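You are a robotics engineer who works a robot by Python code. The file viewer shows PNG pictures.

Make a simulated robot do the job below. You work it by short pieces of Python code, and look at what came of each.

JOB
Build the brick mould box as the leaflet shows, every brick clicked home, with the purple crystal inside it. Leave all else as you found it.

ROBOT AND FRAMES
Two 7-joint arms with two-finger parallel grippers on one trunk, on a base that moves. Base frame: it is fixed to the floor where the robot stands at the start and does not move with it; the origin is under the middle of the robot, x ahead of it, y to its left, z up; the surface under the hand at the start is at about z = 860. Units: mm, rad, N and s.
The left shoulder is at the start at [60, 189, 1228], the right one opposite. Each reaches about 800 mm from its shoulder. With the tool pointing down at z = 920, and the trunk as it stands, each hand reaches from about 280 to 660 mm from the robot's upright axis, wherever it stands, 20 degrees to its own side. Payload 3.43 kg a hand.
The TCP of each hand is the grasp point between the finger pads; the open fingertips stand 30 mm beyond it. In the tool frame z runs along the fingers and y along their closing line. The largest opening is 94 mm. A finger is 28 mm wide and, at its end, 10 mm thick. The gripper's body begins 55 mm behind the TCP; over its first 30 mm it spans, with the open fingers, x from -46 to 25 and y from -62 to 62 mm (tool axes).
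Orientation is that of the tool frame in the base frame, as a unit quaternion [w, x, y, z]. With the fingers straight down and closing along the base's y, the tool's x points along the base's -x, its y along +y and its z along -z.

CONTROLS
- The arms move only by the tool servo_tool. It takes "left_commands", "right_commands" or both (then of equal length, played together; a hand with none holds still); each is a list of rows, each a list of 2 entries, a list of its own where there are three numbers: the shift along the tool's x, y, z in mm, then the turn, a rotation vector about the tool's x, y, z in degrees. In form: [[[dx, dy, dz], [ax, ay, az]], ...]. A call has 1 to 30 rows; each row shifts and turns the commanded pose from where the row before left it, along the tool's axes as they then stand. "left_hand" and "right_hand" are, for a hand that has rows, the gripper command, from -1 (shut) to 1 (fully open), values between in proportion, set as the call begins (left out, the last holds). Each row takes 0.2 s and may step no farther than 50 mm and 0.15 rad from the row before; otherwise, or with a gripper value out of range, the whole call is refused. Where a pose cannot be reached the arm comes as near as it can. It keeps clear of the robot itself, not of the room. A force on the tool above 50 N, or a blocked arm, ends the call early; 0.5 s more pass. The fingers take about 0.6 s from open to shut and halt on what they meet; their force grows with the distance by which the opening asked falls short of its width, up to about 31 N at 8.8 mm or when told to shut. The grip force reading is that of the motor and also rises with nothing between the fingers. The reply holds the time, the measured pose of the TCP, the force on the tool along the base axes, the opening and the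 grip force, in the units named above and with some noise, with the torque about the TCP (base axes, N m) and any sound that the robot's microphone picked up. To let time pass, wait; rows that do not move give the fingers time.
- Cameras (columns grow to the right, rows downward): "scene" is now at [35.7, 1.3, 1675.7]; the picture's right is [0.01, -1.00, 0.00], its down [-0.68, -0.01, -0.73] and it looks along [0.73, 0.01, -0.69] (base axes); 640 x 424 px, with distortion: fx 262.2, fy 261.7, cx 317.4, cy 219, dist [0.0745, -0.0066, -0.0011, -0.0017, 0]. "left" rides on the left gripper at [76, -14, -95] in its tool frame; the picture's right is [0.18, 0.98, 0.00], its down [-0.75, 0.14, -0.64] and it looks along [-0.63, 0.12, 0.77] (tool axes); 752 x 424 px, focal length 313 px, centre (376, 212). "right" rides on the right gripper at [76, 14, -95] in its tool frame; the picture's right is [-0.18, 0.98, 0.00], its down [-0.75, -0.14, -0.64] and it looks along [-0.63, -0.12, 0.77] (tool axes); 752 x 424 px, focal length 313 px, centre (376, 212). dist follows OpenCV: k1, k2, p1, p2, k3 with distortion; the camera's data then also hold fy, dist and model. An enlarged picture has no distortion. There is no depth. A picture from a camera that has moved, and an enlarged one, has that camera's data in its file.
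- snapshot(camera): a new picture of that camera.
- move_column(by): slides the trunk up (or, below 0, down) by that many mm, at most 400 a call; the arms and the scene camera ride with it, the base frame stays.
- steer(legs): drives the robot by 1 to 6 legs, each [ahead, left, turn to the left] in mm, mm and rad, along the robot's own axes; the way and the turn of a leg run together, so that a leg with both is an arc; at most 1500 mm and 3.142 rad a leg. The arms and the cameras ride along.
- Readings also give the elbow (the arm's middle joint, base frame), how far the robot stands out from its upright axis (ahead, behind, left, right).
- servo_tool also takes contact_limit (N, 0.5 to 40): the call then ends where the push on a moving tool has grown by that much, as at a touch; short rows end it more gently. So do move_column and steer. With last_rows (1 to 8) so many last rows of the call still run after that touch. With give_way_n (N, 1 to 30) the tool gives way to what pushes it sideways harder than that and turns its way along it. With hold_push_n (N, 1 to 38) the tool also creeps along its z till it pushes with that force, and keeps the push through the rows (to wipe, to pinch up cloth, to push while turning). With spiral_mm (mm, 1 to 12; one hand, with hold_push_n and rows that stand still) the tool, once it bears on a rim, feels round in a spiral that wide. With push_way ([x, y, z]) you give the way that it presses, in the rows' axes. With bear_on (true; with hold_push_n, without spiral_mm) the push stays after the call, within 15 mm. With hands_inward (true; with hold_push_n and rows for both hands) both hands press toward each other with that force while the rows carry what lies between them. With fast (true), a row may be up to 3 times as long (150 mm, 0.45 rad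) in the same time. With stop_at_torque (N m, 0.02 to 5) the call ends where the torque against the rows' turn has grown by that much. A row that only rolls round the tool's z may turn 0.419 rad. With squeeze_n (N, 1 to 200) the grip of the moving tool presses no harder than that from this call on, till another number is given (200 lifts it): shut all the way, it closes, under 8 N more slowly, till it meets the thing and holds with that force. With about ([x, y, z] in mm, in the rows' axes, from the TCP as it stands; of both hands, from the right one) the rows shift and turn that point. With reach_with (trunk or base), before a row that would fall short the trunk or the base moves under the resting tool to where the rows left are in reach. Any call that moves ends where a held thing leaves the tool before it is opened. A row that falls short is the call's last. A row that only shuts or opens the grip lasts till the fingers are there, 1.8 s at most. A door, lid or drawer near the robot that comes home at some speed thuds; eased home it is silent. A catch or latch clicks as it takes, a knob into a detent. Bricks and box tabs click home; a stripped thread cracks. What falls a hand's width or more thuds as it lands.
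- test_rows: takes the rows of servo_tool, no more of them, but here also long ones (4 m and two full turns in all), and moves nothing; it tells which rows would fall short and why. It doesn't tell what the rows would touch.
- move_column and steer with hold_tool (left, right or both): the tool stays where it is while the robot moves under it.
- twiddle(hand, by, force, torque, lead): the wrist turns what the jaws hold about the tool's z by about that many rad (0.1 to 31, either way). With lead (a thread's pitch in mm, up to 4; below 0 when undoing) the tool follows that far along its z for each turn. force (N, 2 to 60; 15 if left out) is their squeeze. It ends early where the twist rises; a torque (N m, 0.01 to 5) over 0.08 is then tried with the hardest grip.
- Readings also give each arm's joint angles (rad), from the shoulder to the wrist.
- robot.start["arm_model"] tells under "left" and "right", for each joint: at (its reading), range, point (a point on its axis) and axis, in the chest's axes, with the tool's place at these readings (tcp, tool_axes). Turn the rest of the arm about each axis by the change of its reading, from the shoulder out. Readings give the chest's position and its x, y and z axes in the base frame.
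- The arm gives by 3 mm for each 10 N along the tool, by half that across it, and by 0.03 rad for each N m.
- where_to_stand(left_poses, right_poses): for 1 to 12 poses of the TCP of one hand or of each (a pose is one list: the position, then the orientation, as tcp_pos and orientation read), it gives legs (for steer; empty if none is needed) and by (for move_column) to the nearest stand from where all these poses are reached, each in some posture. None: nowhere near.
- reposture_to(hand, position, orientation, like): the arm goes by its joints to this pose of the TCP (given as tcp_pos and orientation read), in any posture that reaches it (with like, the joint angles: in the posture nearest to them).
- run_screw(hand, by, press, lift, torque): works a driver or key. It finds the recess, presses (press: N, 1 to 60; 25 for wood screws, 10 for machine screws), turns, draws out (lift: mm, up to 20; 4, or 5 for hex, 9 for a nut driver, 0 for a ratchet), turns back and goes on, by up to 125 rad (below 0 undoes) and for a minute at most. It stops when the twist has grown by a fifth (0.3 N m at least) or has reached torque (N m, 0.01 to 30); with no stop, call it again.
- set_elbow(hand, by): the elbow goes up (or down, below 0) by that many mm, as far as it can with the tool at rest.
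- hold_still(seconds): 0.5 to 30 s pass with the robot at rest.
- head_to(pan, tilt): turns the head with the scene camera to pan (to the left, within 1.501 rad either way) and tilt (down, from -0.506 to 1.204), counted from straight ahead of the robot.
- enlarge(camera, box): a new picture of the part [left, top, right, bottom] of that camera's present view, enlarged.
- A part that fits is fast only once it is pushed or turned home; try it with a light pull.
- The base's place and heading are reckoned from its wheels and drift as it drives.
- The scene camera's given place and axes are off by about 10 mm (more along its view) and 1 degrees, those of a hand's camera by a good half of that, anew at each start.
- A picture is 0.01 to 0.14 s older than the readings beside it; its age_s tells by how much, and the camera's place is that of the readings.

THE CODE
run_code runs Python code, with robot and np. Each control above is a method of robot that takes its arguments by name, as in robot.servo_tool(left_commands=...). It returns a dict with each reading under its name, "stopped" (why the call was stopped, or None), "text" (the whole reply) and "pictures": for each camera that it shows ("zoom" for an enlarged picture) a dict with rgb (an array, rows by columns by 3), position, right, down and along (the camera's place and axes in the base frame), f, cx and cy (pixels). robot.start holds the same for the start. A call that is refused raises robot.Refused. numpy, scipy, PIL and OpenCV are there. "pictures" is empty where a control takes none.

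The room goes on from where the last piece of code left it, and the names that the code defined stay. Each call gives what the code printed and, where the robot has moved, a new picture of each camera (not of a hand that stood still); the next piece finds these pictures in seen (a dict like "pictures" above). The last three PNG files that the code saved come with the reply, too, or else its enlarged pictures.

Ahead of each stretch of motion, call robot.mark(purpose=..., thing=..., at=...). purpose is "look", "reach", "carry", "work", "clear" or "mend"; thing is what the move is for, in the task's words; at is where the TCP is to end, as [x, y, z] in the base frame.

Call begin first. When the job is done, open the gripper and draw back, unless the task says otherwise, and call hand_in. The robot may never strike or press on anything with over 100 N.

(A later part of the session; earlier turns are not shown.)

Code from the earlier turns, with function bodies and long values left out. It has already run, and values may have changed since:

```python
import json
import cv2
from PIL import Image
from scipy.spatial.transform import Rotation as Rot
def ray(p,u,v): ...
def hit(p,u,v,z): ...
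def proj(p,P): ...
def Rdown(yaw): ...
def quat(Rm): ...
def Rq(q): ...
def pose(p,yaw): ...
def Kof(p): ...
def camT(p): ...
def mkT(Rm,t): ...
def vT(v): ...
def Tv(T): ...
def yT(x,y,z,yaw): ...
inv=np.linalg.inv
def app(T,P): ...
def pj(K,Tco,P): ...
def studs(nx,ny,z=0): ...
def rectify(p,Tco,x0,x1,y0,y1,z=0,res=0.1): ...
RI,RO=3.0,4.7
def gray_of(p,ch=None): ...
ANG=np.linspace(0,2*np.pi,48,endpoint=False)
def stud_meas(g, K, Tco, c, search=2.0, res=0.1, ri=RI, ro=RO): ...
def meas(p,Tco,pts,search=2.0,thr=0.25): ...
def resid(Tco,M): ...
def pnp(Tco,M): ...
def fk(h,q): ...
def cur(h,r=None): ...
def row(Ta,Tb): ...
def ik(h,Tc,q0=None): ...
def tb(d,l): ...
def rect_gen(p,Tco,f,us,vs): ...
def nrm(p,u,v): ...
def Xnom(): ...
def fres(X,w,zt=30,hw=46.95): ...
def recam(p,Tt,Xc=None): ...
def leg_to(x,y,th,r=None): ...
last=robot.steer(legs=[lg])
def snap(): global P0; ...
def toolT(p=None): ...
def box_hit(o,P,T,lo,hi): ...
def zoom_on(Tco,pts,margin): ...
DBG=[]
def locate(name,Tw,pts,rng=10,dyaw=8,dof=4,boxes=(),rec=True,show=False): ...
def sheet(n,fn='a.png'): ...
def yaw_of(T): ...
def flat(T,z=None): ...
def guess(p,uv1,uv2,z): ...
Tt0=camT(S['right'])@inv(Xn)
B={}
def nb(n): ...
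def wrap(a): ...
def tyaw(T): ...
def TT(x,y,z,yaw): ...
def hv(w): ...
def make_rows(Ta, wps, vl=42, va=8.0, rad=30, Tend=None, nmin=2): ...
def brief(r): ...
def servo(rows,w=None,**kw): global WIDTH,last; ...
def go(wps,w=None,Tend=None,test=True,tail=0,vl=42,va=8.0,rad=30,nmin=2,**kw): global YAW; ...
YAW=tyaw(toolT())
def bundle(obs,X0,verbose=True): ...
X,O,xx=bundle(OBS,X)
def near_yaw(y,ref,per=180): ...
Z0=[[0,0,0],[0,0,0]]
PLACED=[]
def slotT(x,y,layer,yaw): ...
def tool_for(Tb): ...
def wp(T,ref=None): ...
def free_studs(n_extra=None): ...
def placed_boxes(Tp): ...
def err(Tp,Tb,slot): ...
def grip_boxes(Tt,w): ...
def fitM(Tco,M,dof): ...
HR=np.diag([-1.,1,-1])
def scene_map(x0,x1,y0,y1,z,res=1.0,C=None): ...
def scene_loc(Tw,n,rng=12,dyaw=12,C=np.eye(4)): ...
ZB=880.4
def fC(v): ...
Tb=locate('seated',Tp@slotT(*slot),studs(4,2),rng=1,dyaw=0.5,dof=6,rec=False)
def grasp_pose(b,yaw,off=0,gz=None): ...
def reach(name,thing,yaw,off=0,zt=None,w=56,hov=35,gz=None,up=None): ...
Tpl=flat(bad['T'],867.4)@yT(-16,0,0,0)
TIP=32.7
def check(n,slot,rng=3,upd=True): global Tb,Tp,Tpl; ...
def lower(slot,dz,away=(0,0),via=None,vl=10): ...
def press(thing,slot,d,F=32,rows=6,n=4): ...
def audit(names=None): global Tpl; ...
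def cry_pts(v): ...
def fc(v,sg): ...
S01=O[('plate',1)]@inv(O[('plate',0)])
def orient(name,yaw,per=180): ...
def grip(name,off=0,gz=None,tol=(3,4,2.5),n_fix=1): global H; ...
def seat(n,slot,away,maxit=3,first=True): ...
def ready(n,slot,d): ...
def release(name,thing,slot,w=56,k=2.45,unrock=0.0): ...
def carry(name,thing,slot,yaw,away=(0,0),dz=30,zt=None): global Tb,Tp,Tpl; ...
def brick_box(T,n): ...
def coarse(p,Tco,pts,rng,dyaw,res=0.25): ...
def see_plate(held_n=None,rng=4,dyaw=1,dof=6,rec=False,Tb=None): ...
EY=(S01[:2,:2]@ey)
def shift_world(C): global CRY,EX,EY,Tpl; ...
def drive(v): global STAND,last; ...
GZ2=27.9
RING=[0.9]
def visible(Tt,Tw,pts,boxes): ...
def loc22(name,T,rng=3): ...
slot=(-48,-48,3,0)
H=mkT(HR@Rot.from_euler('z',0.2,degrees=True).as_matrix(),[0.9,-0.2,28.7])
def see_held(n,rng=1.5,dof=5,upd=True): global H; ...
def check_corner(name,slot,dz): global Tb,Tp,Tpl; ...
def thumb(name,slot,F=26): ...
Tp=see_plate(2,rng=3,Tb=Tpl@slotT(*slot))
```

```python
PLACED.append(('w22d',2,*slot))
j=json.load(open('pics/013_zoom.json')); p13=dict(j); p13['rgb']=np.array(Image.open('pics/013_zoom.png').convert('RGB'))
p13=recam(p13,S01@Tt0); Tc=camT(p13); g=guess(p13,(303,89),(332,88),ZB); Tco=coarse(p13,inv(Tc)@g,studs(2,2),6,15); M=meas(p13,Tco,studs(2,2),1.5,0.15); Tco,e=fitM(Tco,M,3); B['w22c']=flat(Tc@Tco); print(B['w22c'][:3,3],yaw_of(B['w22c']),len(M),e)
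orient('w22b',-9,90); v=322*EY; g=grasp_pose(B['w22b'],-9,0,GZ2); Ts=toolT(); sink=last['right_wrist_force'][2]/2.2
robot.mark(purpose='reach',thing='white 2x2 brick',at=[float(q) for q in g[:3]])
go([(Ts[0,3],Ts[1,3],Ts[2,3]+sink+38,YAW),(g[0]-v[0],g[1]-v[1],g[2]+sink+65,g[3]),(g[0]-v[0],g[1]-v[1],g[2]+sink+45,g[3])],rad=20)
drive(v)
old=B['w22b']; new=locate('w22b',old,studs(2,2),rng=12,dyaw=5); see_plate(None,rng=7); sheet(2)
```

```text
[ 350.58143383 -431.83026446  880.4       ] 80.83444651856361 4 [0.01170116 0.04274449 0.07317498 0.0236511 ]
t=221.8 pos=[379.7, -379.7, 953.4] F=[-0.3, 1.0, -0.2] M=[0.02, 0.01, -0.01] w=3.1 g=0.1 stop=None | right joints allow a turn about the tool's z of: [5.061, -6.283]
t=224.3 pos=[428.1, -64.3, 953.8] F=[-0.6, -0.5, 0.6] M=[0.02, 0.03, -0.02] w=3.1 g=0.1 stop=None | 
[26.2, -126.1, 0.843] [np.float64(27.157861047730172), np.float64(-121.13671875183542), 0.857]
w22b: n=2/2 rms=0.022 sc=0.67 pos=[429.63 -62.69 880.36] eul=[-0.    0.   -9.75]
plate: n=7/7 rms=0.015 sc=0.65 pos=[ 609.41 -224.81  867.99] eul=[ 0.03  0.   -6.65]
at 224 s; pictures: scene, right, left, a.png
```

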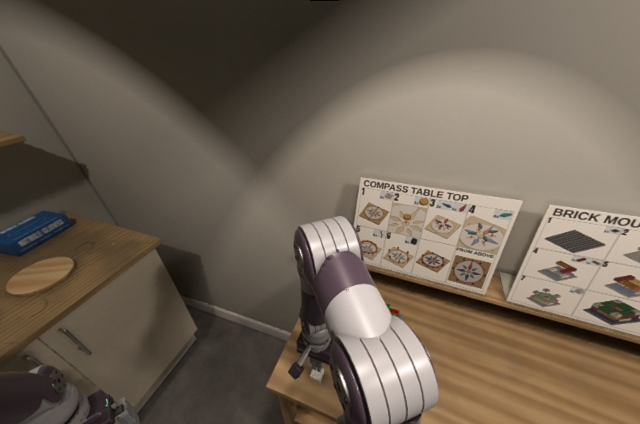

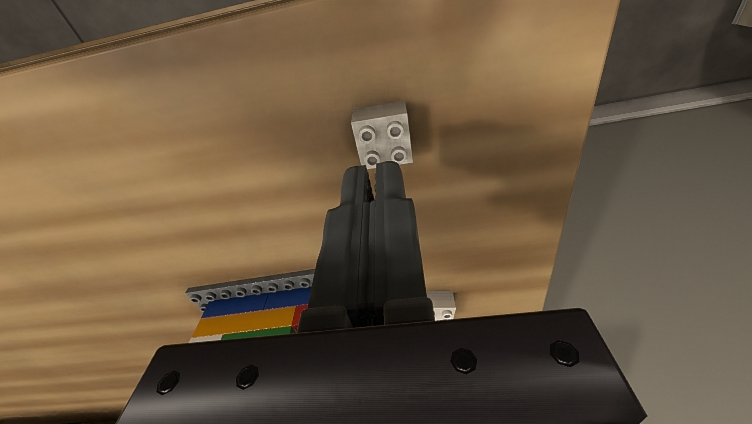

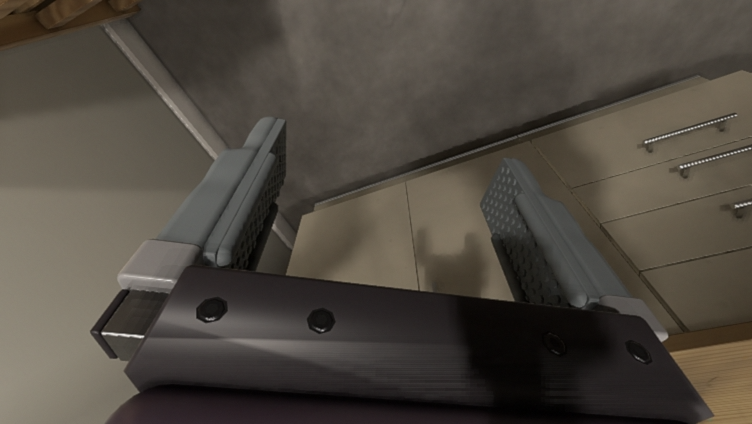

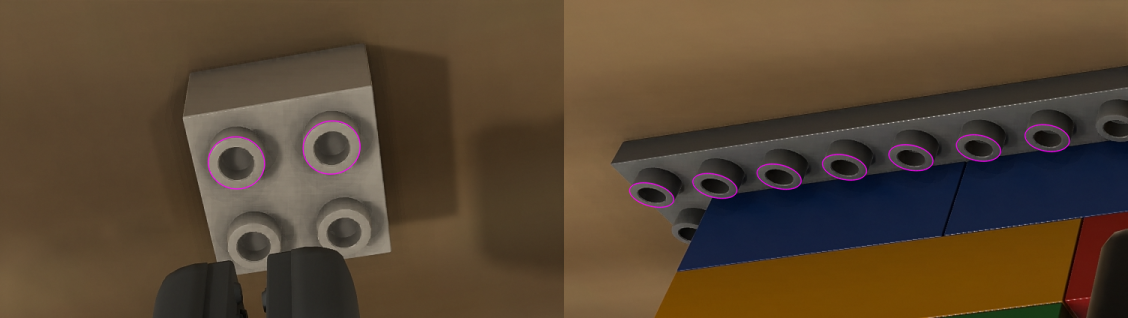

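```python
def grip22(name):
    global H
    g=grasp_pose(B[name],YAW,0,GZ2+0.4); go([g],w=30,vl=10,tail=1)
    for i in range(3):
        b=loc22(name,B[name],4); c=app(inv(toolT(P0)),b[:3,3]); print('  brick in tool',c.round(2),'Fz',last['right_wrist_force'][2]); B[name]=b
        Fz=last['right_wrist_force'][2]
        if 27.9<c[2]<29.3 and abs(c[0])<2.5 and Fz<5: break
        if i==2 or c[2]>31.5 and Fz>1.5: raise RuntimeError('look first')
        servo([[[float(c[0]) if abs(c[0])>1.5 and Fz<1.5 else 0,float(c[1]+0.2) if Fz<1.5 else 0,float(c[2]-28.4-max(Fz-1,0)/2.5)],[0,0,0]]])
    servo([Z0],w=0)
    H=mkT(HR@Rot.from_euler('z',0.2,degrees=True).as_matrix(),[c[0],-0.2,c[2]]); see_held(2,rng=2.5)
    assert 23.5<last['right_width']<25.5
B['w22b']=loc22('w22b',new)
grip22('w22b')
slot=(-48,48,3,0)
carry('w22b','white 2x2 brick',slot,-6,away=(-1.8,1.8),dz=29,zt=1003); sheet(2)
```

```text
w22b: n=4/4 rms=0.012 sc=0.64 pos=[429.42 -62.63 880.82] eul=[-0.   -0.   -9.83]
t=226.1 pos=[429.3, -61.5, 910.5] F=[1.3, -0.5, -0.2] M=[-0.03, 0.03, 0.02] w=30.2 g=0.0 stop=None | right joints allow a turn about the tool's z of: [5.061, -6.283]
w22b: n=4/4 rms=0.075 sc=0.51 pos=[429.07 -62.79 880.04] eul=[-0.   -0.   -9.67]
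  brick in tool [-0.9   1.27 29.37] Fz -0.2
t=226.6 pos=[430.4, -61.1, 909.8] F=[0.7, -0.3, 2.4] M=[0.04, -0.04, -0.01] w=30.2 g=0.2 stop=None | right joints allow a turn about the tool's z of: [5.061, -6.283]
w22b: n=4/4 rms=0.129 sc=0.53 pos=[430.   -60.97 882.57] eul=[-0.  0. -9.]
  brick in tool [-0.44  0.84 27.41] Fz 2.4
t=226.9 pos=[430.4, -61.0, 909.8] F=[-0.3, 0.3, 3.8] M=[0.05, -0.01, -0.06] w=30.2 g=0.2 stop=None | right joints allow a turn about the tool's z of: [5.061, -6.283]
w22b: n=4/4 rms=0.173 sc=0.52 pos=[430.24 -60.89 882.54] eul=[-0.   -0.   -8.82]
  brick in tool [-0.63  0.86 27.45] Fz 3.8
Traceback (most recent call last):
  File "code79", line 14, in <module>
    grip22('w22b')
    ~~~~~~^^^^^^^^
  File "code79", line 8, in grip22
    if i==2 or c[2]>31.5 and Fz>1.5: raise RuntimeError('look first')
                                     ^^^^^^^^^^^^^^^^^^^^^^^^^^^^^^^^
RuntimeError: look first
at 227 s; pictures: scene, right, 906_zoom.png, 909_zoom.png, 912_zoom.png
```

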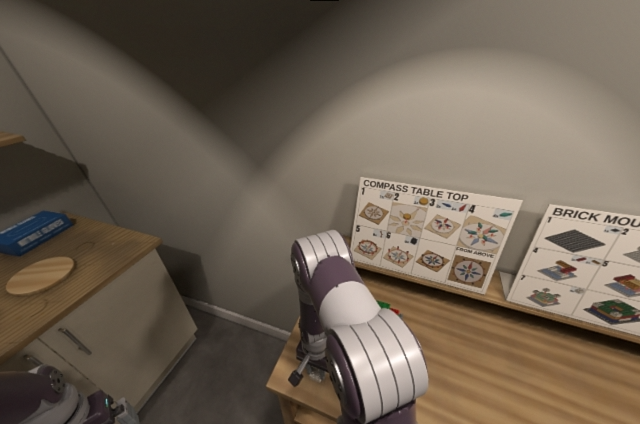

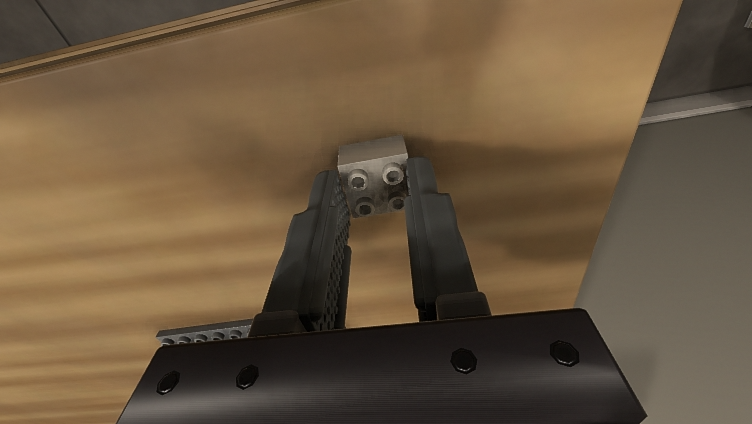

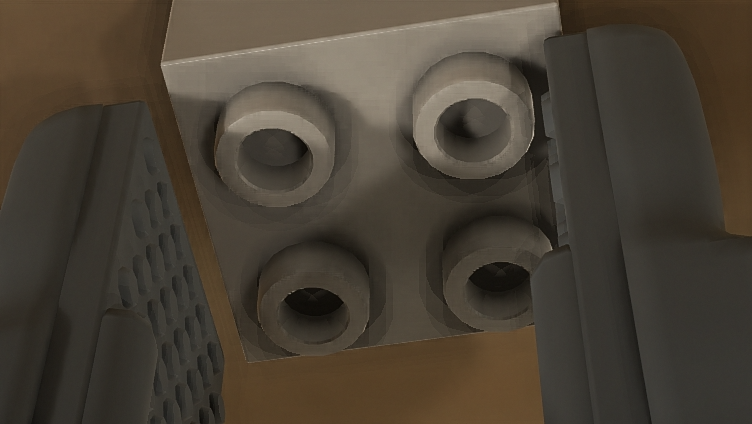

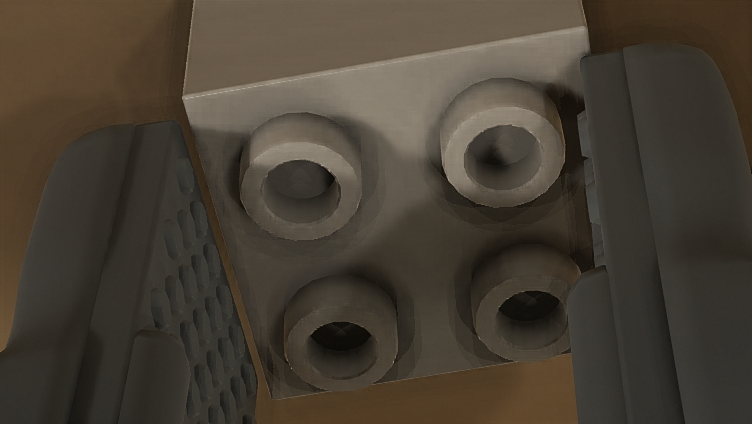

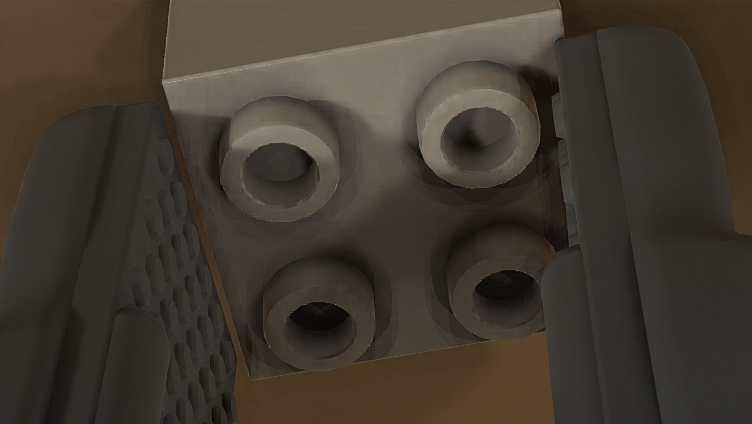

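```python
WO=[1.0]
import inspect
def stud_meas(g,K,Tco,c,search=2.0,res=0.1,ri=RI,ro=RO):
    h=search+ro+0.8; xs=np.arange(-h,h+1e-6,res); Xg,Yg=np.meshgrid(xs,xs)
    P=np.stack([Xg+c[0],Yg+c[1],np.full_like(Xg,c[2])],-1)
    if app(Tco,c)[2]<20: return None
    uv=pj(K,Tco,P).astype(np.float32)
    u0=pj(K,Tco,np.array(c)+ro*np.stack([np.cos(ANG),np.sin(ANG),0*ANG],1))
    if u0[:,0].min()<1 or u0[:,1].min()<1 or u0[:,0].max()>g.shape[1]-2 or u0[:,1].max()>g.shape[0]-2: return None
    im=cv2.GaussianBlur(cv2.remap(g,uv[...,0],uv[...,1],cv2.INTER_CUBIC,borderMode=cv2.BORDER_REPLICATE),(0,0),0.2/res)
    gx=cv2.Sobel(im,cv2.CV_32F,1,0,ksize=3)/8/res; gy=cv2.Sobel(im,cv2.CV_32F,0,1,ksize=3)/8/res
    m=np.hypot(gx,gy)+1e-6; w=m/(m+(0.25 if WO[0]==1 else 0.08))
    c2=w*(gx*gx-gy*gy)/m**2; s2=w*2*gx*gy/m**2
    n=int(round((ro+0.7)/res)); a=np.arange(-n,n+1)*res; A,B_=np.meshgrid(a,a); rr=np.hypot(A,B_)+1e-6
    k=np.exp(-(rr-ri)**2/(2*0.15**2))/ri+WO[0]*np.exp(-(rr-ro)**2/(2*0.15**2))/ro; k/=k.sum()
    sc=cv2.matchTemplate(c2.astype(np.float32),(k*(A*A-B_*B_)/rr**2).astype(np.float32),cv2.TM_CCORR)+cv2.matchTemplate(s2.astype(np.float32),(k*2*A*B_/rr**2).astype(np.float32),cv2.TM_CCORR)
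    j,i=np.unravel_index(sc.argmax(),sc.shape)
    if not(0<j<sc.shape[0]-1 and 0<i<sc.shape[1]-1): return None
    fx=0.5*(sc[j,i-1]-sc[j,i+1])/(sc[j,i-1]-2*sc[j,i]+sc[j,i+1]); fy=0.5*(sc[j-1,i]-sc[j+1,i])/(sc[j-1,i]-2*sc[j,i]+sc[j+1,i])
    return np.array([xs[i+n]+fx*res,xs[j+n]+fy*res]),float(sc[j,i])
for wo in (0.0,0.3,0.6):
    WO[0]=wo; b=loc22('w22b',B['w22b'],2); print(wo,app(inv(toolT(P0)),b[:3,3]).round(2))
Image.fromarray(np.vstack([DBG[-3],DBG[-4]])).save('a.png'); WO[0]=1.0
```

```text
w22b: n=4/4 rms=0.206 sc=0.75 pos=[430.56 -61.01 882.13] eul=[-0.    0.   -8.76]
0.0 [-0.97  0.8  27.86]
w22b: n=4/4 rms=0.194 sc=0.71 pos=[430.43 -60.96 882.29] eul=[-0.   -0.   -8.78]
0.3 [-0.83  0.82 27.7 ]
w22b: n=4/4 rms=0.187 sc=0.69 pos=[430.35 -60.93 882.39] eul=[-0.   -0.   -8.79]
0.6 [-0.75  0.84 27.6 ]
at 227 s; pictures: a.png
```

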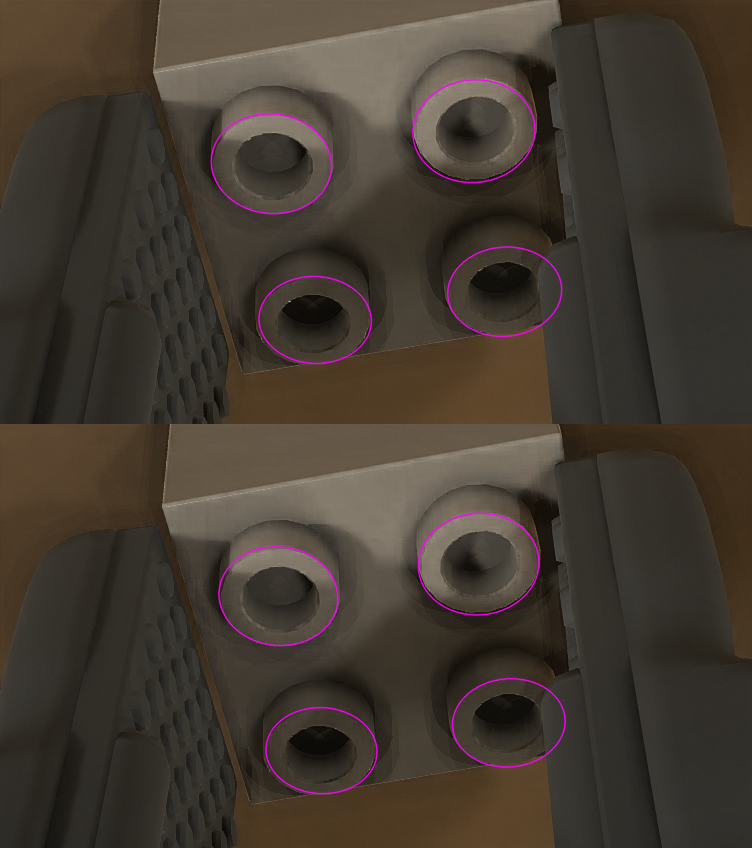

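```python
Tc=toolT(P0)@X; Tco,e=fitM(inv(Tc)@b,locate.M,6); T=Tc@Tco; print(Rot.from_matrix(T[:3,:3]).as_euler('xyz',degrees=True).round(1),e.round(2),app(inv(toolT(P0)),T[:3,3]).round(2))
servo([[[0,0.3,-1.8],[0,0,0]]])
b=loc22('w22b',flat(B['w22b']),3); c=app(inv(toolT(P0)),b[:3,3]); print(c.round(2)); sheet(1)
```

```text
[-2.3 -1.8 -9.2] [0.03 0.03 0.03 0.03] [-1.44  0.76 28.56]
t=227.7 pos=[431.5, -60.7, 909.9] F=[-0.8, 1.2, -0.3] M=[-0.05, 0.0, -0.03] w=30.2 g=0.1 stop=None | right joints allow a turn about the tool's z of: [5.061, -6.283]
w22b: n=4/4 rms=0.093 sc=0.52 pos=[430.7  -61.17 881.64] eul=[ 0.    0.   -9.74]
[ 0.21  0.46 29.66]
at 228 s; pictures: scene, a.png
```

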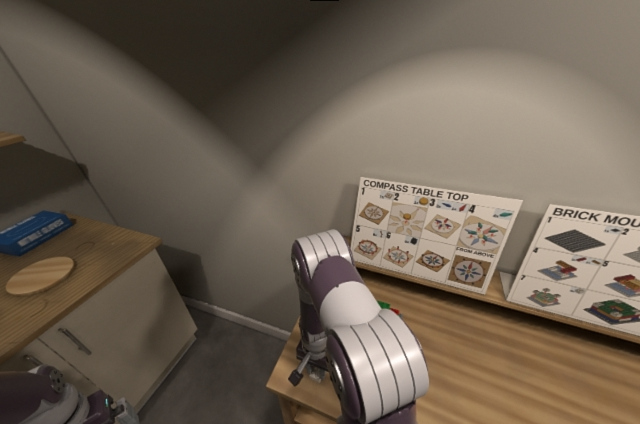

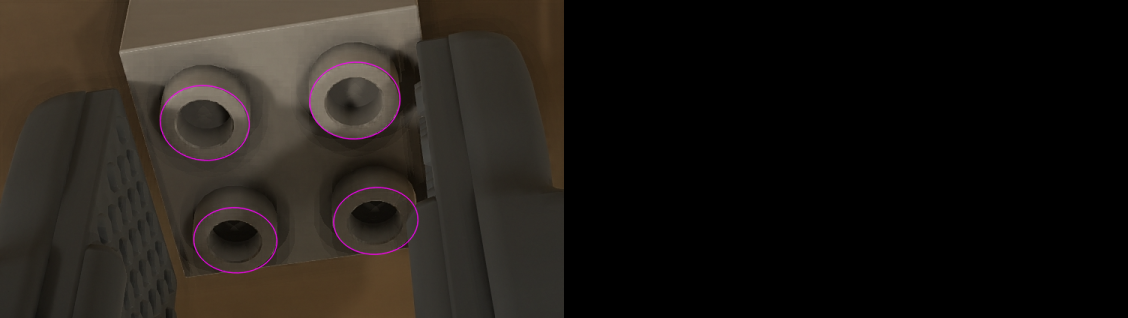

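```python
servo([[[0,0.3,0.8],[0,0,0]]])
WO[0]=0.3
b=loc22('w22b',b,2); c=app(inv(toolT(P0)),b[:3,3]); print(c.round(2))
assert 28.0<c[2]<29.5 and last['right_wrist_force'][2]<1.8
servo([Z0],w=0)
H=mkT(HR@Rot.from_euler('z',0.2,degrees=True).as_matrix(),[c[0],-0.2,c[2]]); see_held(2,rng=2.5)
b=loc22('w22b',toolT(P0)@H,2); print(app(inv(toolT(P0)),b[:3,3]).round(2)); WO[0]=1.0; sheet(2)
```

```text
t=228.0 pos=[431.5, -60.7, 909.9] F=[-0.8, -0.1, -0.3] M=[0.05, 0.02, -0.01] w=30.2 g=0.0 stop=None | right joints allow a turn about the tool's z of: [5.061, -6.283]
w22b: n=4/4 rms=0.123 sc=0.72 pos=[430.9  -61.32 881.42] eul=[ 0.   0.  -9.7]
[ 0.    0.32 29.89]
Traceback (most recent call last):
  File "code82", line 4, in <module>
    assert 28.0<c[2]<29.5 and last['right_wrist_force'][2]<1.8
           ^^^^^^^^^^^^^^^^^^^^^^^^^^^^^^^^^^^^^^^^^^^^^^^^^^^
AssertionError
at 228 s; pictures: scene, 923_zoom.png
```

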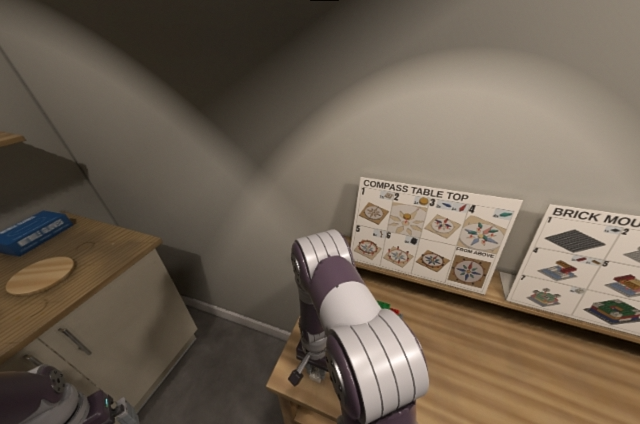

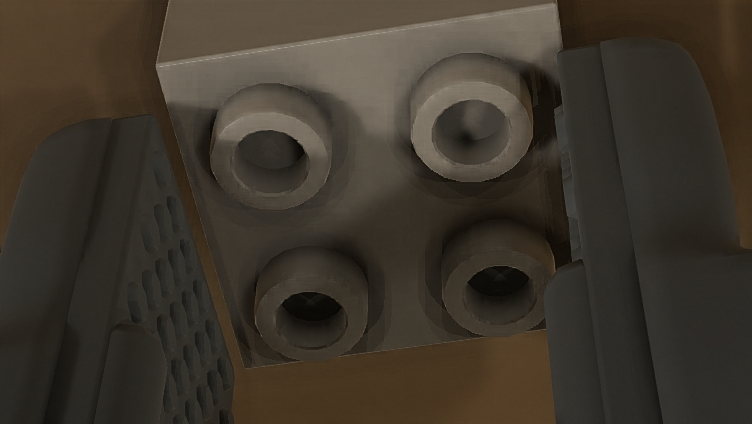

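```python
snap()
for wo in (0.3,1.0):
    WO[0]=wo; b=loc22('w22b',b,2); Tc=toolT(P0)@X; Tco,e=fitM(inv(Tc)@b,locate.M,6); T=Tc@Tco
    print(app(inv(toolT(P0)),b[:3,3]).round(2),Rot.from_matrix(T[:3,:3]).as_euler('xyz',degrees=True).round(1),e.round(2),app(inv(toolT(P0)),T[:3,3]).round(2))
print(Rot.from_matrix(toolT(P0)[:3,:3]@Rdown(YAW).T).as_rotvec(degrees=True).round(2),toolT(P0)[:3,3]); sheet(2)
```

```text
w22b: n=4/4 rms=0.130 sc=0.72 pos=[430.89 -61.33 881.44] eul=[-0.    0.   -9.74]
[1.000e-02 3.100e-01 2.987e+01] [ 1.  -1.8 -9.4] [0.03 0.03 0.04 0.03] [-0.65  0.16 30.82]
w22b: n=4/4 rms=0.080 sc=0.52 pos=[430.92 -61.39 881.31] eul=[-0.    0.   -9.82]
[-0.04  0.26 30.  ] [ 0.7 -1.  -9.6] [0.01 0.01 0.01 0.01] [-0.37  0.19 30.48]
[ 0.07  0.05 -0.1 ] [430.86869589 -61.6768229  911.30650069]
at 228 s; pictures: a.png
```

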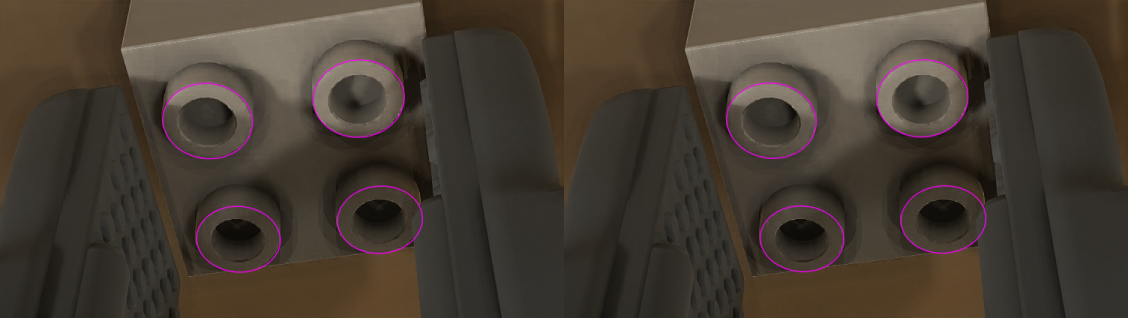

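```python
servo([Z0,Z0])
b=loc22('w22b',b,2); print(app(inv(toolT(P0)),b[:3,3]).round(2))
def edge_fit(Tb,nlen=2):
    # refine x,y,z of a flat 2x2 brick from its near studs and the edges of its camera-side face
    Tc=toolT(P0)@X; Tco=inv(Tc)@Tb; hw=15.85
    p=zoom_on(Tco,np.array([[-hw,-hw,-23.7],[-hw,hw,-23.7],[-hw,-hw,-4.5],[-hw,hw,-4.5],[8,-8,0],[8,8,0.]]),5); g=gray_of(p); K=Kof(p)
    im=p['rgb'].copy()
    for a_,b_ in (([-hw,-hw,-4.5],[-hw,hw,-4.5]),([-hw,-hw,-23.7],[-hw,hw,-23.7]),([-hw,-hw,-4.5],[-hw,-hw,-23.7]),([-hw,hw,-4.5],[-hw,hw,-23.7]),([-hw,-hw,-4.5],[hw,-hw,-4.5]),([hw,hw,-4.5],[hw,-hw,-4.5])):
        uv=pj(K,Tco,np.array([a_,b_])); cv2.polylines(im,[(uv*16).astype(np.int32)],False,(255,0,255),1,cv2.LINE_AA,4)
    return im
Image.fromarray(edge_fit(b)).save('a.png')
```

```text
t=228.5 pos=[431.5, -60.7, 909.9] F=[0.0, 0.2, -0.4] M=[-0.03, 0.01, -0.01] w=30.2 g=0.1 stop=None | right_mean force: [0.01, 0.3, -0.09] | right joints allow a turn about the tool's z of: [5.061, -6.283]
w22b: n=4/4 rms=0.079 sc=0.52 pos=[430.97 -61.38 881.27] eul=[-0.    0.   -9.83]
[-0.07  0.26 30.05]
at 229 s; pictures: scene, a.png
```

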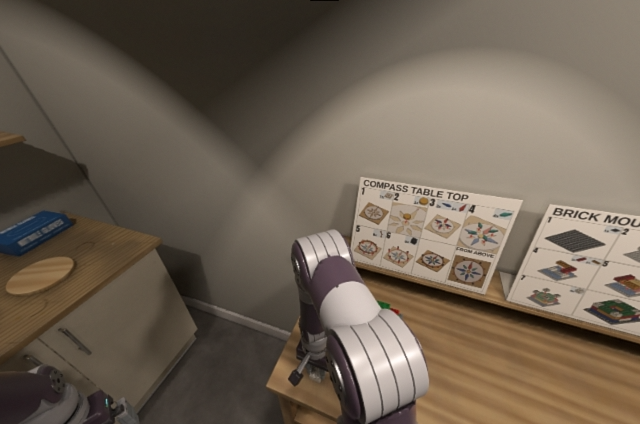

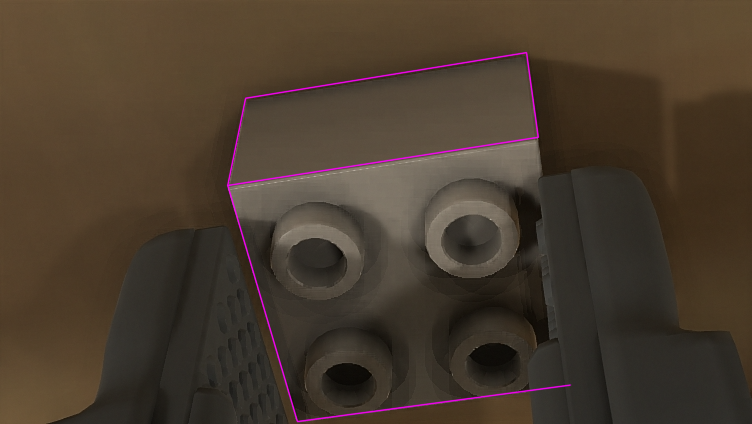

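```python
servo([[[0,0,0.55],[0,0,0]],Z0])
b=loc22('w22b',b,2); c=app(inv(toolT(P0)),b[:3,3]); print(c.round(2))
assert 27.8<c[2]<29.5 and last['right_wrist_force'][2]<1.8
servo([Z0],w=0)
H=mkT(HR@Rot.from_euler('z',0.2,degrees=True).as_matrix(),[c[0],-0.2,c[2]]); see_held(2,rng=2.5)
Image.fromarray(edge_fit(toolT(P0)@H)).save('a.png')
```

```text
t=229.0 pos=[430.0, -60.8, 910.2] F=[-0.3, 0.5, 0.1] M=[-0.03, 0.02, 0.04] w=30.2 g=0.1 stop=None | right joints allow a turn about the tool's z of: [5.061, -6.283]
w22b: n=4/4 rms=0.095 sc=0.52 pos=[430.25 -60.9  880.56] eul=[ 0.    0.   -9.63]
[-0.38  0.03 29.18]
t=229.6 pos=[429.8, -60.5, 910.4] F=[-1.0, -0.6, -0.3] M=[0.0, -0.01, 0.01] w=24.4 g=31.3 stop=None | right_mean force: [0.09, -0.07, -0.04] | right joints allow a turn about the tool's z of: [5.061, -6.283]
held: n=2/2 rms=0.073 sc=0.51 pos=[430.21 -60.84 880.81] eul=[-0.06  0.02 -9.55]
  shift of near studs in the grip [ 0.12 -0.03 -0.  ]
at 230 s; pictures: scene, right, a.png
```

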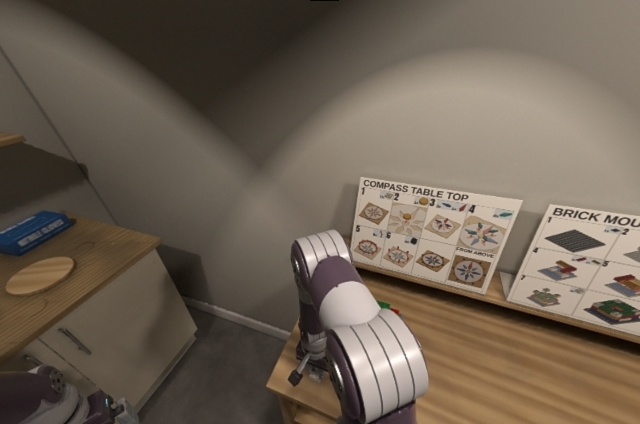

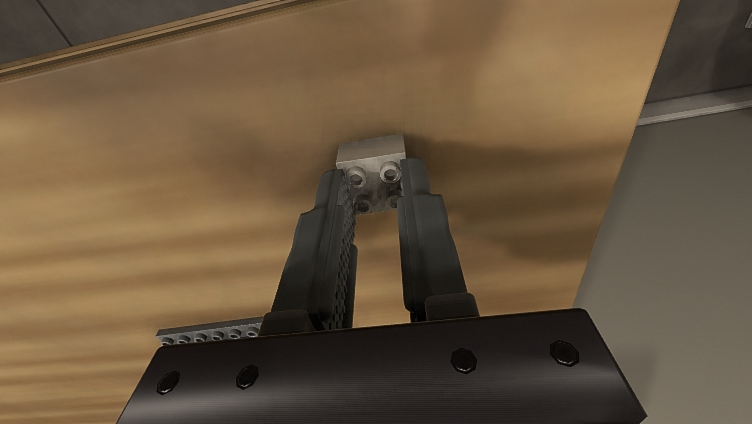

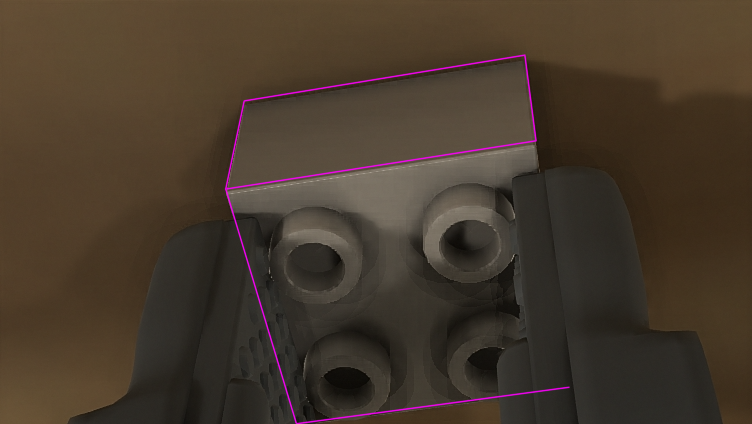

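```python
slot=(-48,48,3,0)
carry('w22b','white 2x2 brick',slot,-6,away=(-1.8,1.8),dz=29,zt=1003)
lower(slot,5.0,away=(0.2,-0.1),via=(-1.8,1.8,16),vl=8)
d=check(2,slot); sheet(2)
```

```text
t=232.5 pos=[564.7, -167.4, 982.5] F=[0.5, 0.1, -0.8] M=[0.0, -0.02, 0.03] w=24.4 g=30.8 stop=None | right joints allow a turn about the tool's z of: [2.793, -3.142]
held: n=2/2 rms=0.114 sc=0.52 pos=[ 565.73 -168.78  953.42] eul=[-0.08 -0.13 -6.38]
  shift of near studs in the grip [ 0.18 -0.13 -0.  ]
plate: n=34/34 rms=0.085 sc=0.62 pos=[ 609.81 -225.59  867.57] eul=[-0.16  0.19 -6.9 ]
plate: n=33/34 rms=0.081 sc=0.62 pos=[ 609.81 -225.59  867.6 ] eul=[-0.18  0.18 -6.9 ]
  brick in plate frame: dx,dy,dz [-3.04  2.95 28.23] tilt/yaw (brick axes) [ 0.1  -0.31  0.38]
t=233.8 pos=[566.1, -170.8, 960.0] F=[-0.5, 0.4, -0.7] M=[0.03, 0.01, 0.01] w=24.4 g=30.8 stop=None | right joints allow a turn about the tool's z of: [2.793, -3.142]
held: n=2/2 rms=0.108 sc=0.52 pos=[ 565.95 -171.78  931.2 ] eul=[ 0.1   0.15 -6.71]
  shift of near studs in the grip [ 0.17 -0.14  0.  ]
plate: n=33/33 rms=0.091 sc=0.62 pos=[ 608.24 -224.94  866.85] eul=[ 0.03  0.36 -6.71]
  brick in plate frame: dx,dy,dz [-0.79  0.01  6.42] tilt/yaw (brick axes) [ 0.08 -0.21 -0.09]
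at 234 s; pictures: scene, right, a.png
```

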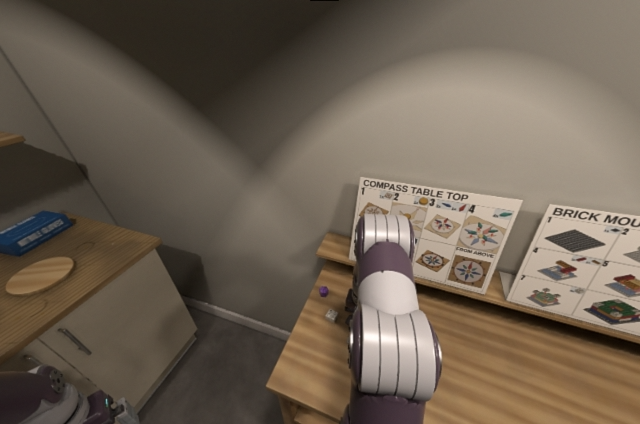

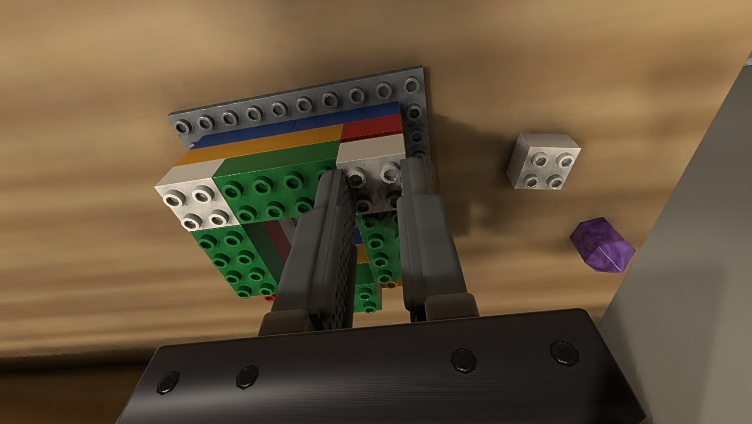

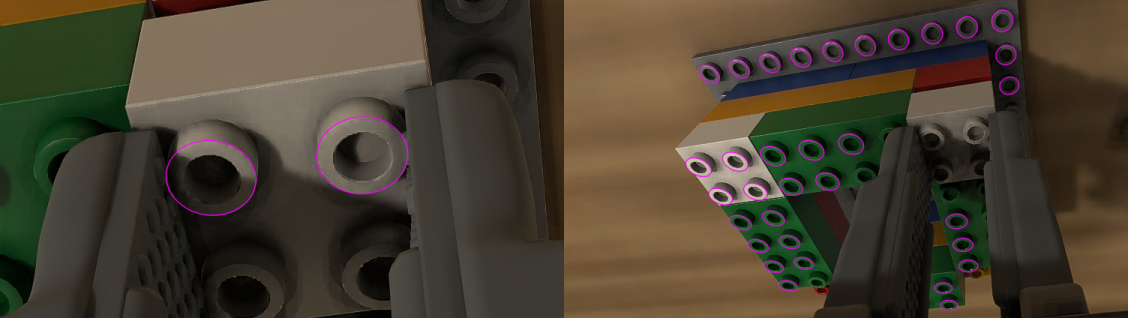

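```python
def nudge22(slot,d,aim):
    c=toolT(P0)[:3,:3].T@Tp[:3,:3]@(np.array(aim)-d)
    servo([[[float(c[0]),float(c[1]),float(c[2])],[0,0,0]],Z0]); return check(2,slot)
def let_go22(name,slot):
    robot.mark(purpose='work',thing='white 2x2 brick',at=[float(v) for v in (Tp@slotT(*slot))[:3,3]+[0,0,TIP]])
    servo([Z0],w=30.5)
    servo([[[0,0,-4],[0,0,0]],[[0,0,-3],[0,0,0]]])
    return check_corner(name,slot,3.7)
d=nudge22(slot,d,(0.3,0,4.8))
assert np.abs(d[:2]).max()<0.8 and d[2]<6.2
d=let_go22('w22b',slot); sheet(2)
```

```text
t=234.4 pos=[568.3, -171.4, 959.8] F=[0.8, -0.2, -0.1] M=[0.0, 0.0, 0.02] w=24.4 g=30.6 stop=None | right joints allow a turn about the tool's z of: [2.793, -3.142]
held: n=2/2 rms=0.105 sc=0.52 pos=[ 568.43 -172.84  929.2 ] eul=[ 0.02  0.09 -6.75]
  shift of near studs in the grip [ 0.17 -0.14 -0.  ]
plate: n=34/34 rms=0.084 sc=0.61 pos=[ 609.97 -225.98  867.06] eul=[-0.03  0.28 -6.74]
  brick in plate frame: dx,dy,dz [ 0.03 -0.01  4.33] tilt/yaw (brick axes) [ 0.05 -0.19 -0.1 ]
t=235.3 pos=[568.0, -171.5, 960.3] F=[0.4, -0.4, -0.7] M=[0.01, 0.0, -0.01] w=30.5 g=0.0 stop=None | right_mean force: [-0.05, -0.28, -0.04] | right joints allow a turn about the tool's z of: [2.793, -3.142]
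t=236.0 pos=[568.2, -171.4, 967.1] F=[0.2, -0.3, 0.0] M=[-0.03, -0.02, 0.0] w=30.5 g=0.1 stop=None | right joints allow a turn about the tool's z of: [2.793, -3.142]
plate: n=35/35 rms=0.081 sc=0.62 pos=[ 610.19 -224.75  868.74] eul=[ 0.04  0.25 -6.73]
w22b: n=4/4 rms=0.070 sc=0.62 pos=[ 568.47 -171.46  930.38] eul=[ 0.04  0.25 -6.58]
  tips over the seat [0.62 0.33 7.7 ]
  brick in plate frame: dx,dy,dz [0.05 0.09 3.79] tilt/yaw (brick axes) [ 0.   -0.    0.14]
at 236 s; pictures: scene, right, a.png
```

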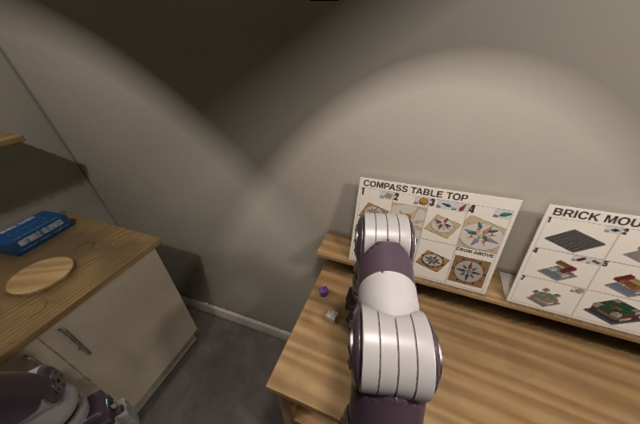

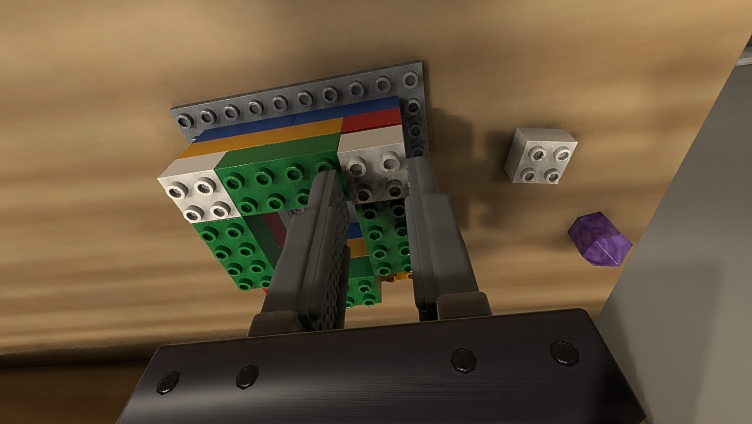

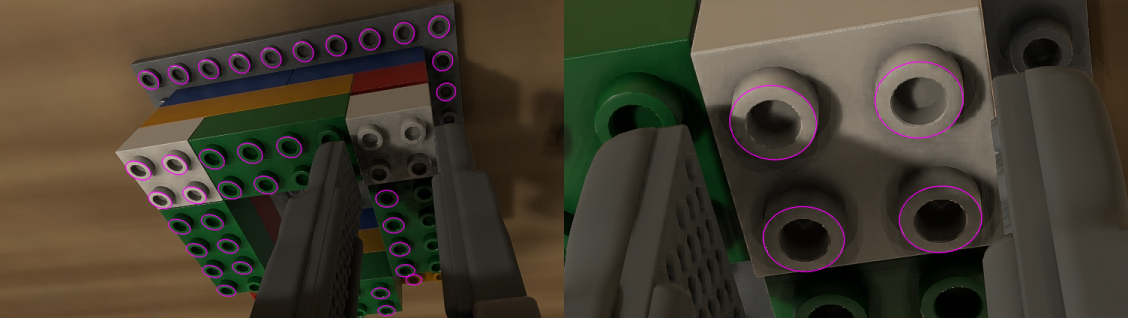

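```python
ok=thumb('w22b',slot); assert ok
PLACED.append(('w22b',2,*slot))
def leave_to(g,thing,hov=45,up=38,w=None):
    Ts=toolT(); sink=max(0,last['right_wrist_force'][2])/2.3
    robot.mark(purpose='reach',thing=thing,at=[float(q) for q in g[:3]])
    go([(Ts[0,3],Ts[1,3],Ts[2,3]+sink+up,YAW),(g[0],g[1],max(g[2]+hov+22,Ts[2,3]+up-12)+sink,g[3]),(g[0],g[1],g[2]+sink+hov,g[3])],rad=20,tail=1,w=w)
orient('w22c',-9,90)
leave_to(grasp_pose(B['w22c'],-9,0,GZ2),'white 2x2 brick')
B['w22c']=loc22('w22c',B['w22c'],10); sheet(1)
```

```text
t=236.6 pos=[568.0, -171.0, 966.5] F=[0.8, -0.5, -0.7] M=[-0.02, -0.02, 0.0] w=3.2 g=0.1 stop=None | right joints allow a turn about the tool's z of: [2.793, -3.142]
t=238.0 pos=[568.7, -170.7, 958.5] F=[-2.6, -1.7, 26.4] M=[-0.06, 0.15, -0.03] w=3.2 g=0.0 stop=None | right_mean force: [-1.24, -0.92, 14.61] | right joints allow a turn about the tool's z of: [2.793, -3.142] | heard: click
t=240.8 pos=[352.2, -431.3, 954.6] F=[-0.1, 0.3, -0.6] M=[-0.03, 0.01, -0.03] w=3.2 g=0.1 stop=None | right joints allow a turn about the tool's z of: [3.84, -2.094]
w22c: n=4/4 rms=0.009 sc=0.61 pos=[ 348.18 -433.36  880.36] eul=[ 0.    0.   -9.55]
at 241 s; pictures: scene, right, a.png
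```

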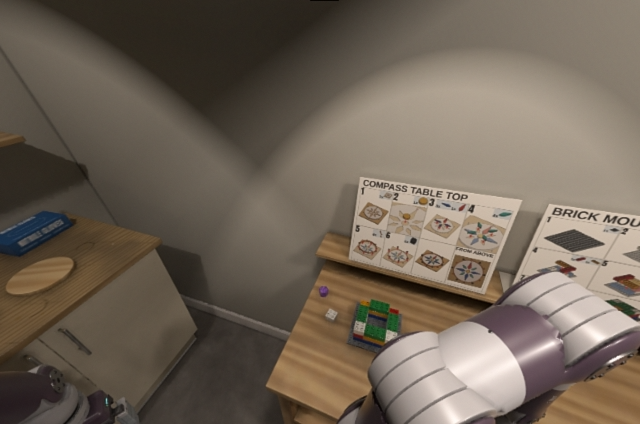

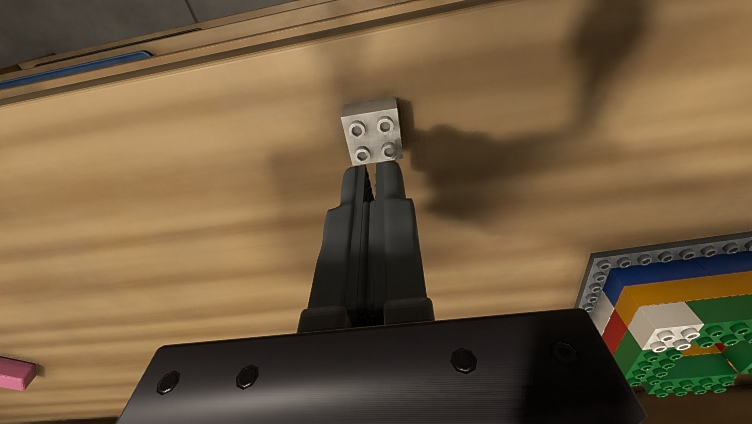

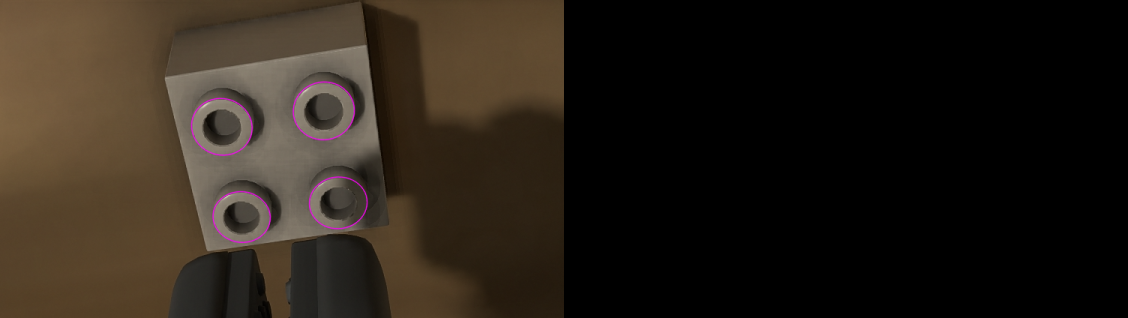

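```python
def down22(name):
    g=grasp_pose(B[name],YAW,0,28.8); go([g],w=29.3,vl=10,tail=1)
    b=loc22(name,B[name],4); c=app(inv(toolT(P0)),b[:3,3]); print('  brick in tool',c.round(2),'Fz',last['right_wrist_force'][2]); B[name]=b; return c
def shut22(c):
    global H
    servo([Z0],w=0)
    H=mkT(HR@Rot.from_euler('z',0.2,degrees=True).as_matrix(),[c[0],-0.2,c[2]]); see_held(2,rng=2.5)
    assert 23.5<last['right_width']<25.5
def good22(c): return 28.0<c[2]<29.6 and abs(c[0])<2.5 and last['right_wrist_force'][2]<1.8
c=down22('w22c')
if good22(c): shut22(c); Image.fromarray(edge_fit(toolT(P0)@H)).save('a.png')
else: sheet(1)
```

```text
t=242.3 pos=[348.1, -433.7, 908.8] F=[-0.2, -0.2, 2.3] M=[0.03, -0.01, -0.03] w=28.8 g=0.2 stop=None | right joints allow a turn about the tool's z of: [6.283, -4.887]
w22c: n=4/4 rms=0.068 sc=0.51 pos=[ 348.51 -431.61  880.82] eul=[ 0.    0.   -9.11]
  brick in tool [-1.52  1.34 28.69] Fz 2.3
at 242 s; pictures: scene, right, a.png
```

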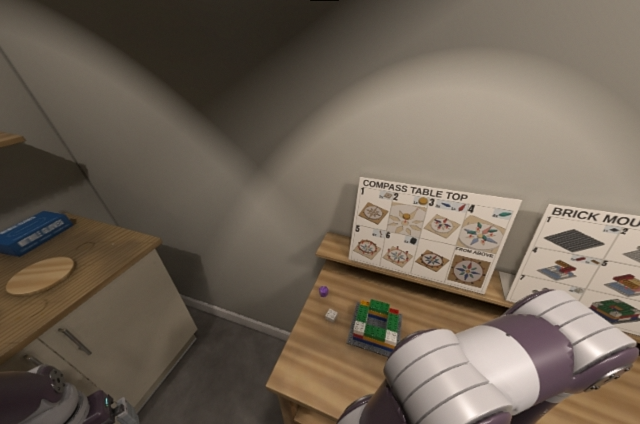

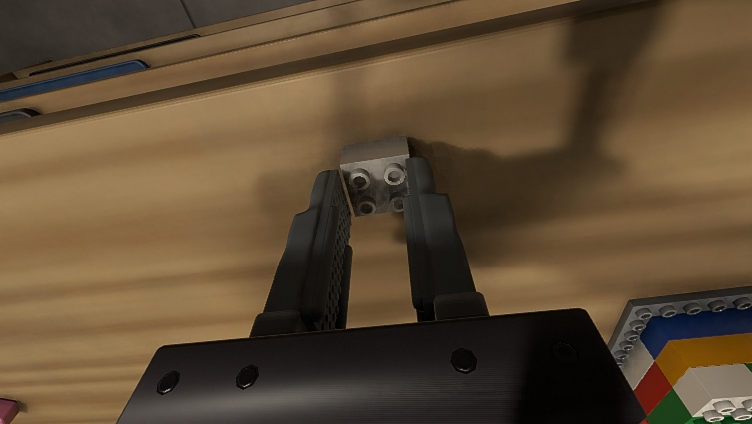

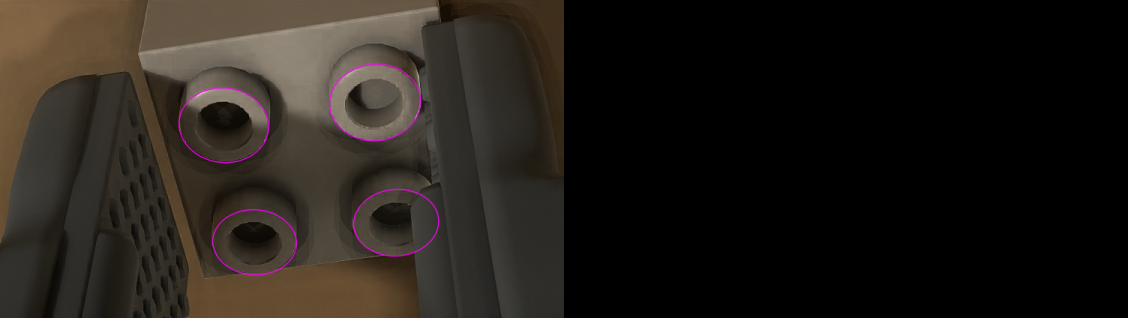

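```python
servo([[[-0.8,1.3,-1.2],[0,0,0]],Z0])
b=loc22('w22c',B['w22c'],3); c=app(inv(toolT(P0)),b[:3,3]); print(c.round(2)); B['w22c']=b
if good22(c): shut22(c); Image.fromarray(edge_fit(toolT(P0)@H)).save('a.png')
else: sheet(1)
```

```text
t=242.8 pos=[347.8, -432.2, 909.3] F=[0.3, 0.0, -0.4] M=[0.0, 0.02, 0.02] w=28.8 g=0.0 stop=None | right joints allow a turn about the tool's z of: [6.283, -4.887]
w22c: n=4/4 rms=0.073 sc=0.53 pos=[ 347.92 -431.98  880.69] eul=[ 0.    0.   -8.91]
[-1.22  1.   28.88]
t=243.5 pos=[348.1, -432.2, 909.4] F=[0.5, -1.0, 2.4] M=[0.02, 0.01, 0.01] w=24.7 g=31.4 stop=None | right_mean force: [-0.15, -0.13, 0.55] | right joints allow a turn about the tool's z of: [6.283, -4.887]
held: n=2/2 rms=0.124 sc=0.57 pos=[ 347.32 -432.96  880.76] eul=[-0.13  0.22 -8.8 ]
  shift of near studs in the grip [-0.69  0.07  0.  ]
at 244 s; pictures: scene, right, a.png
```

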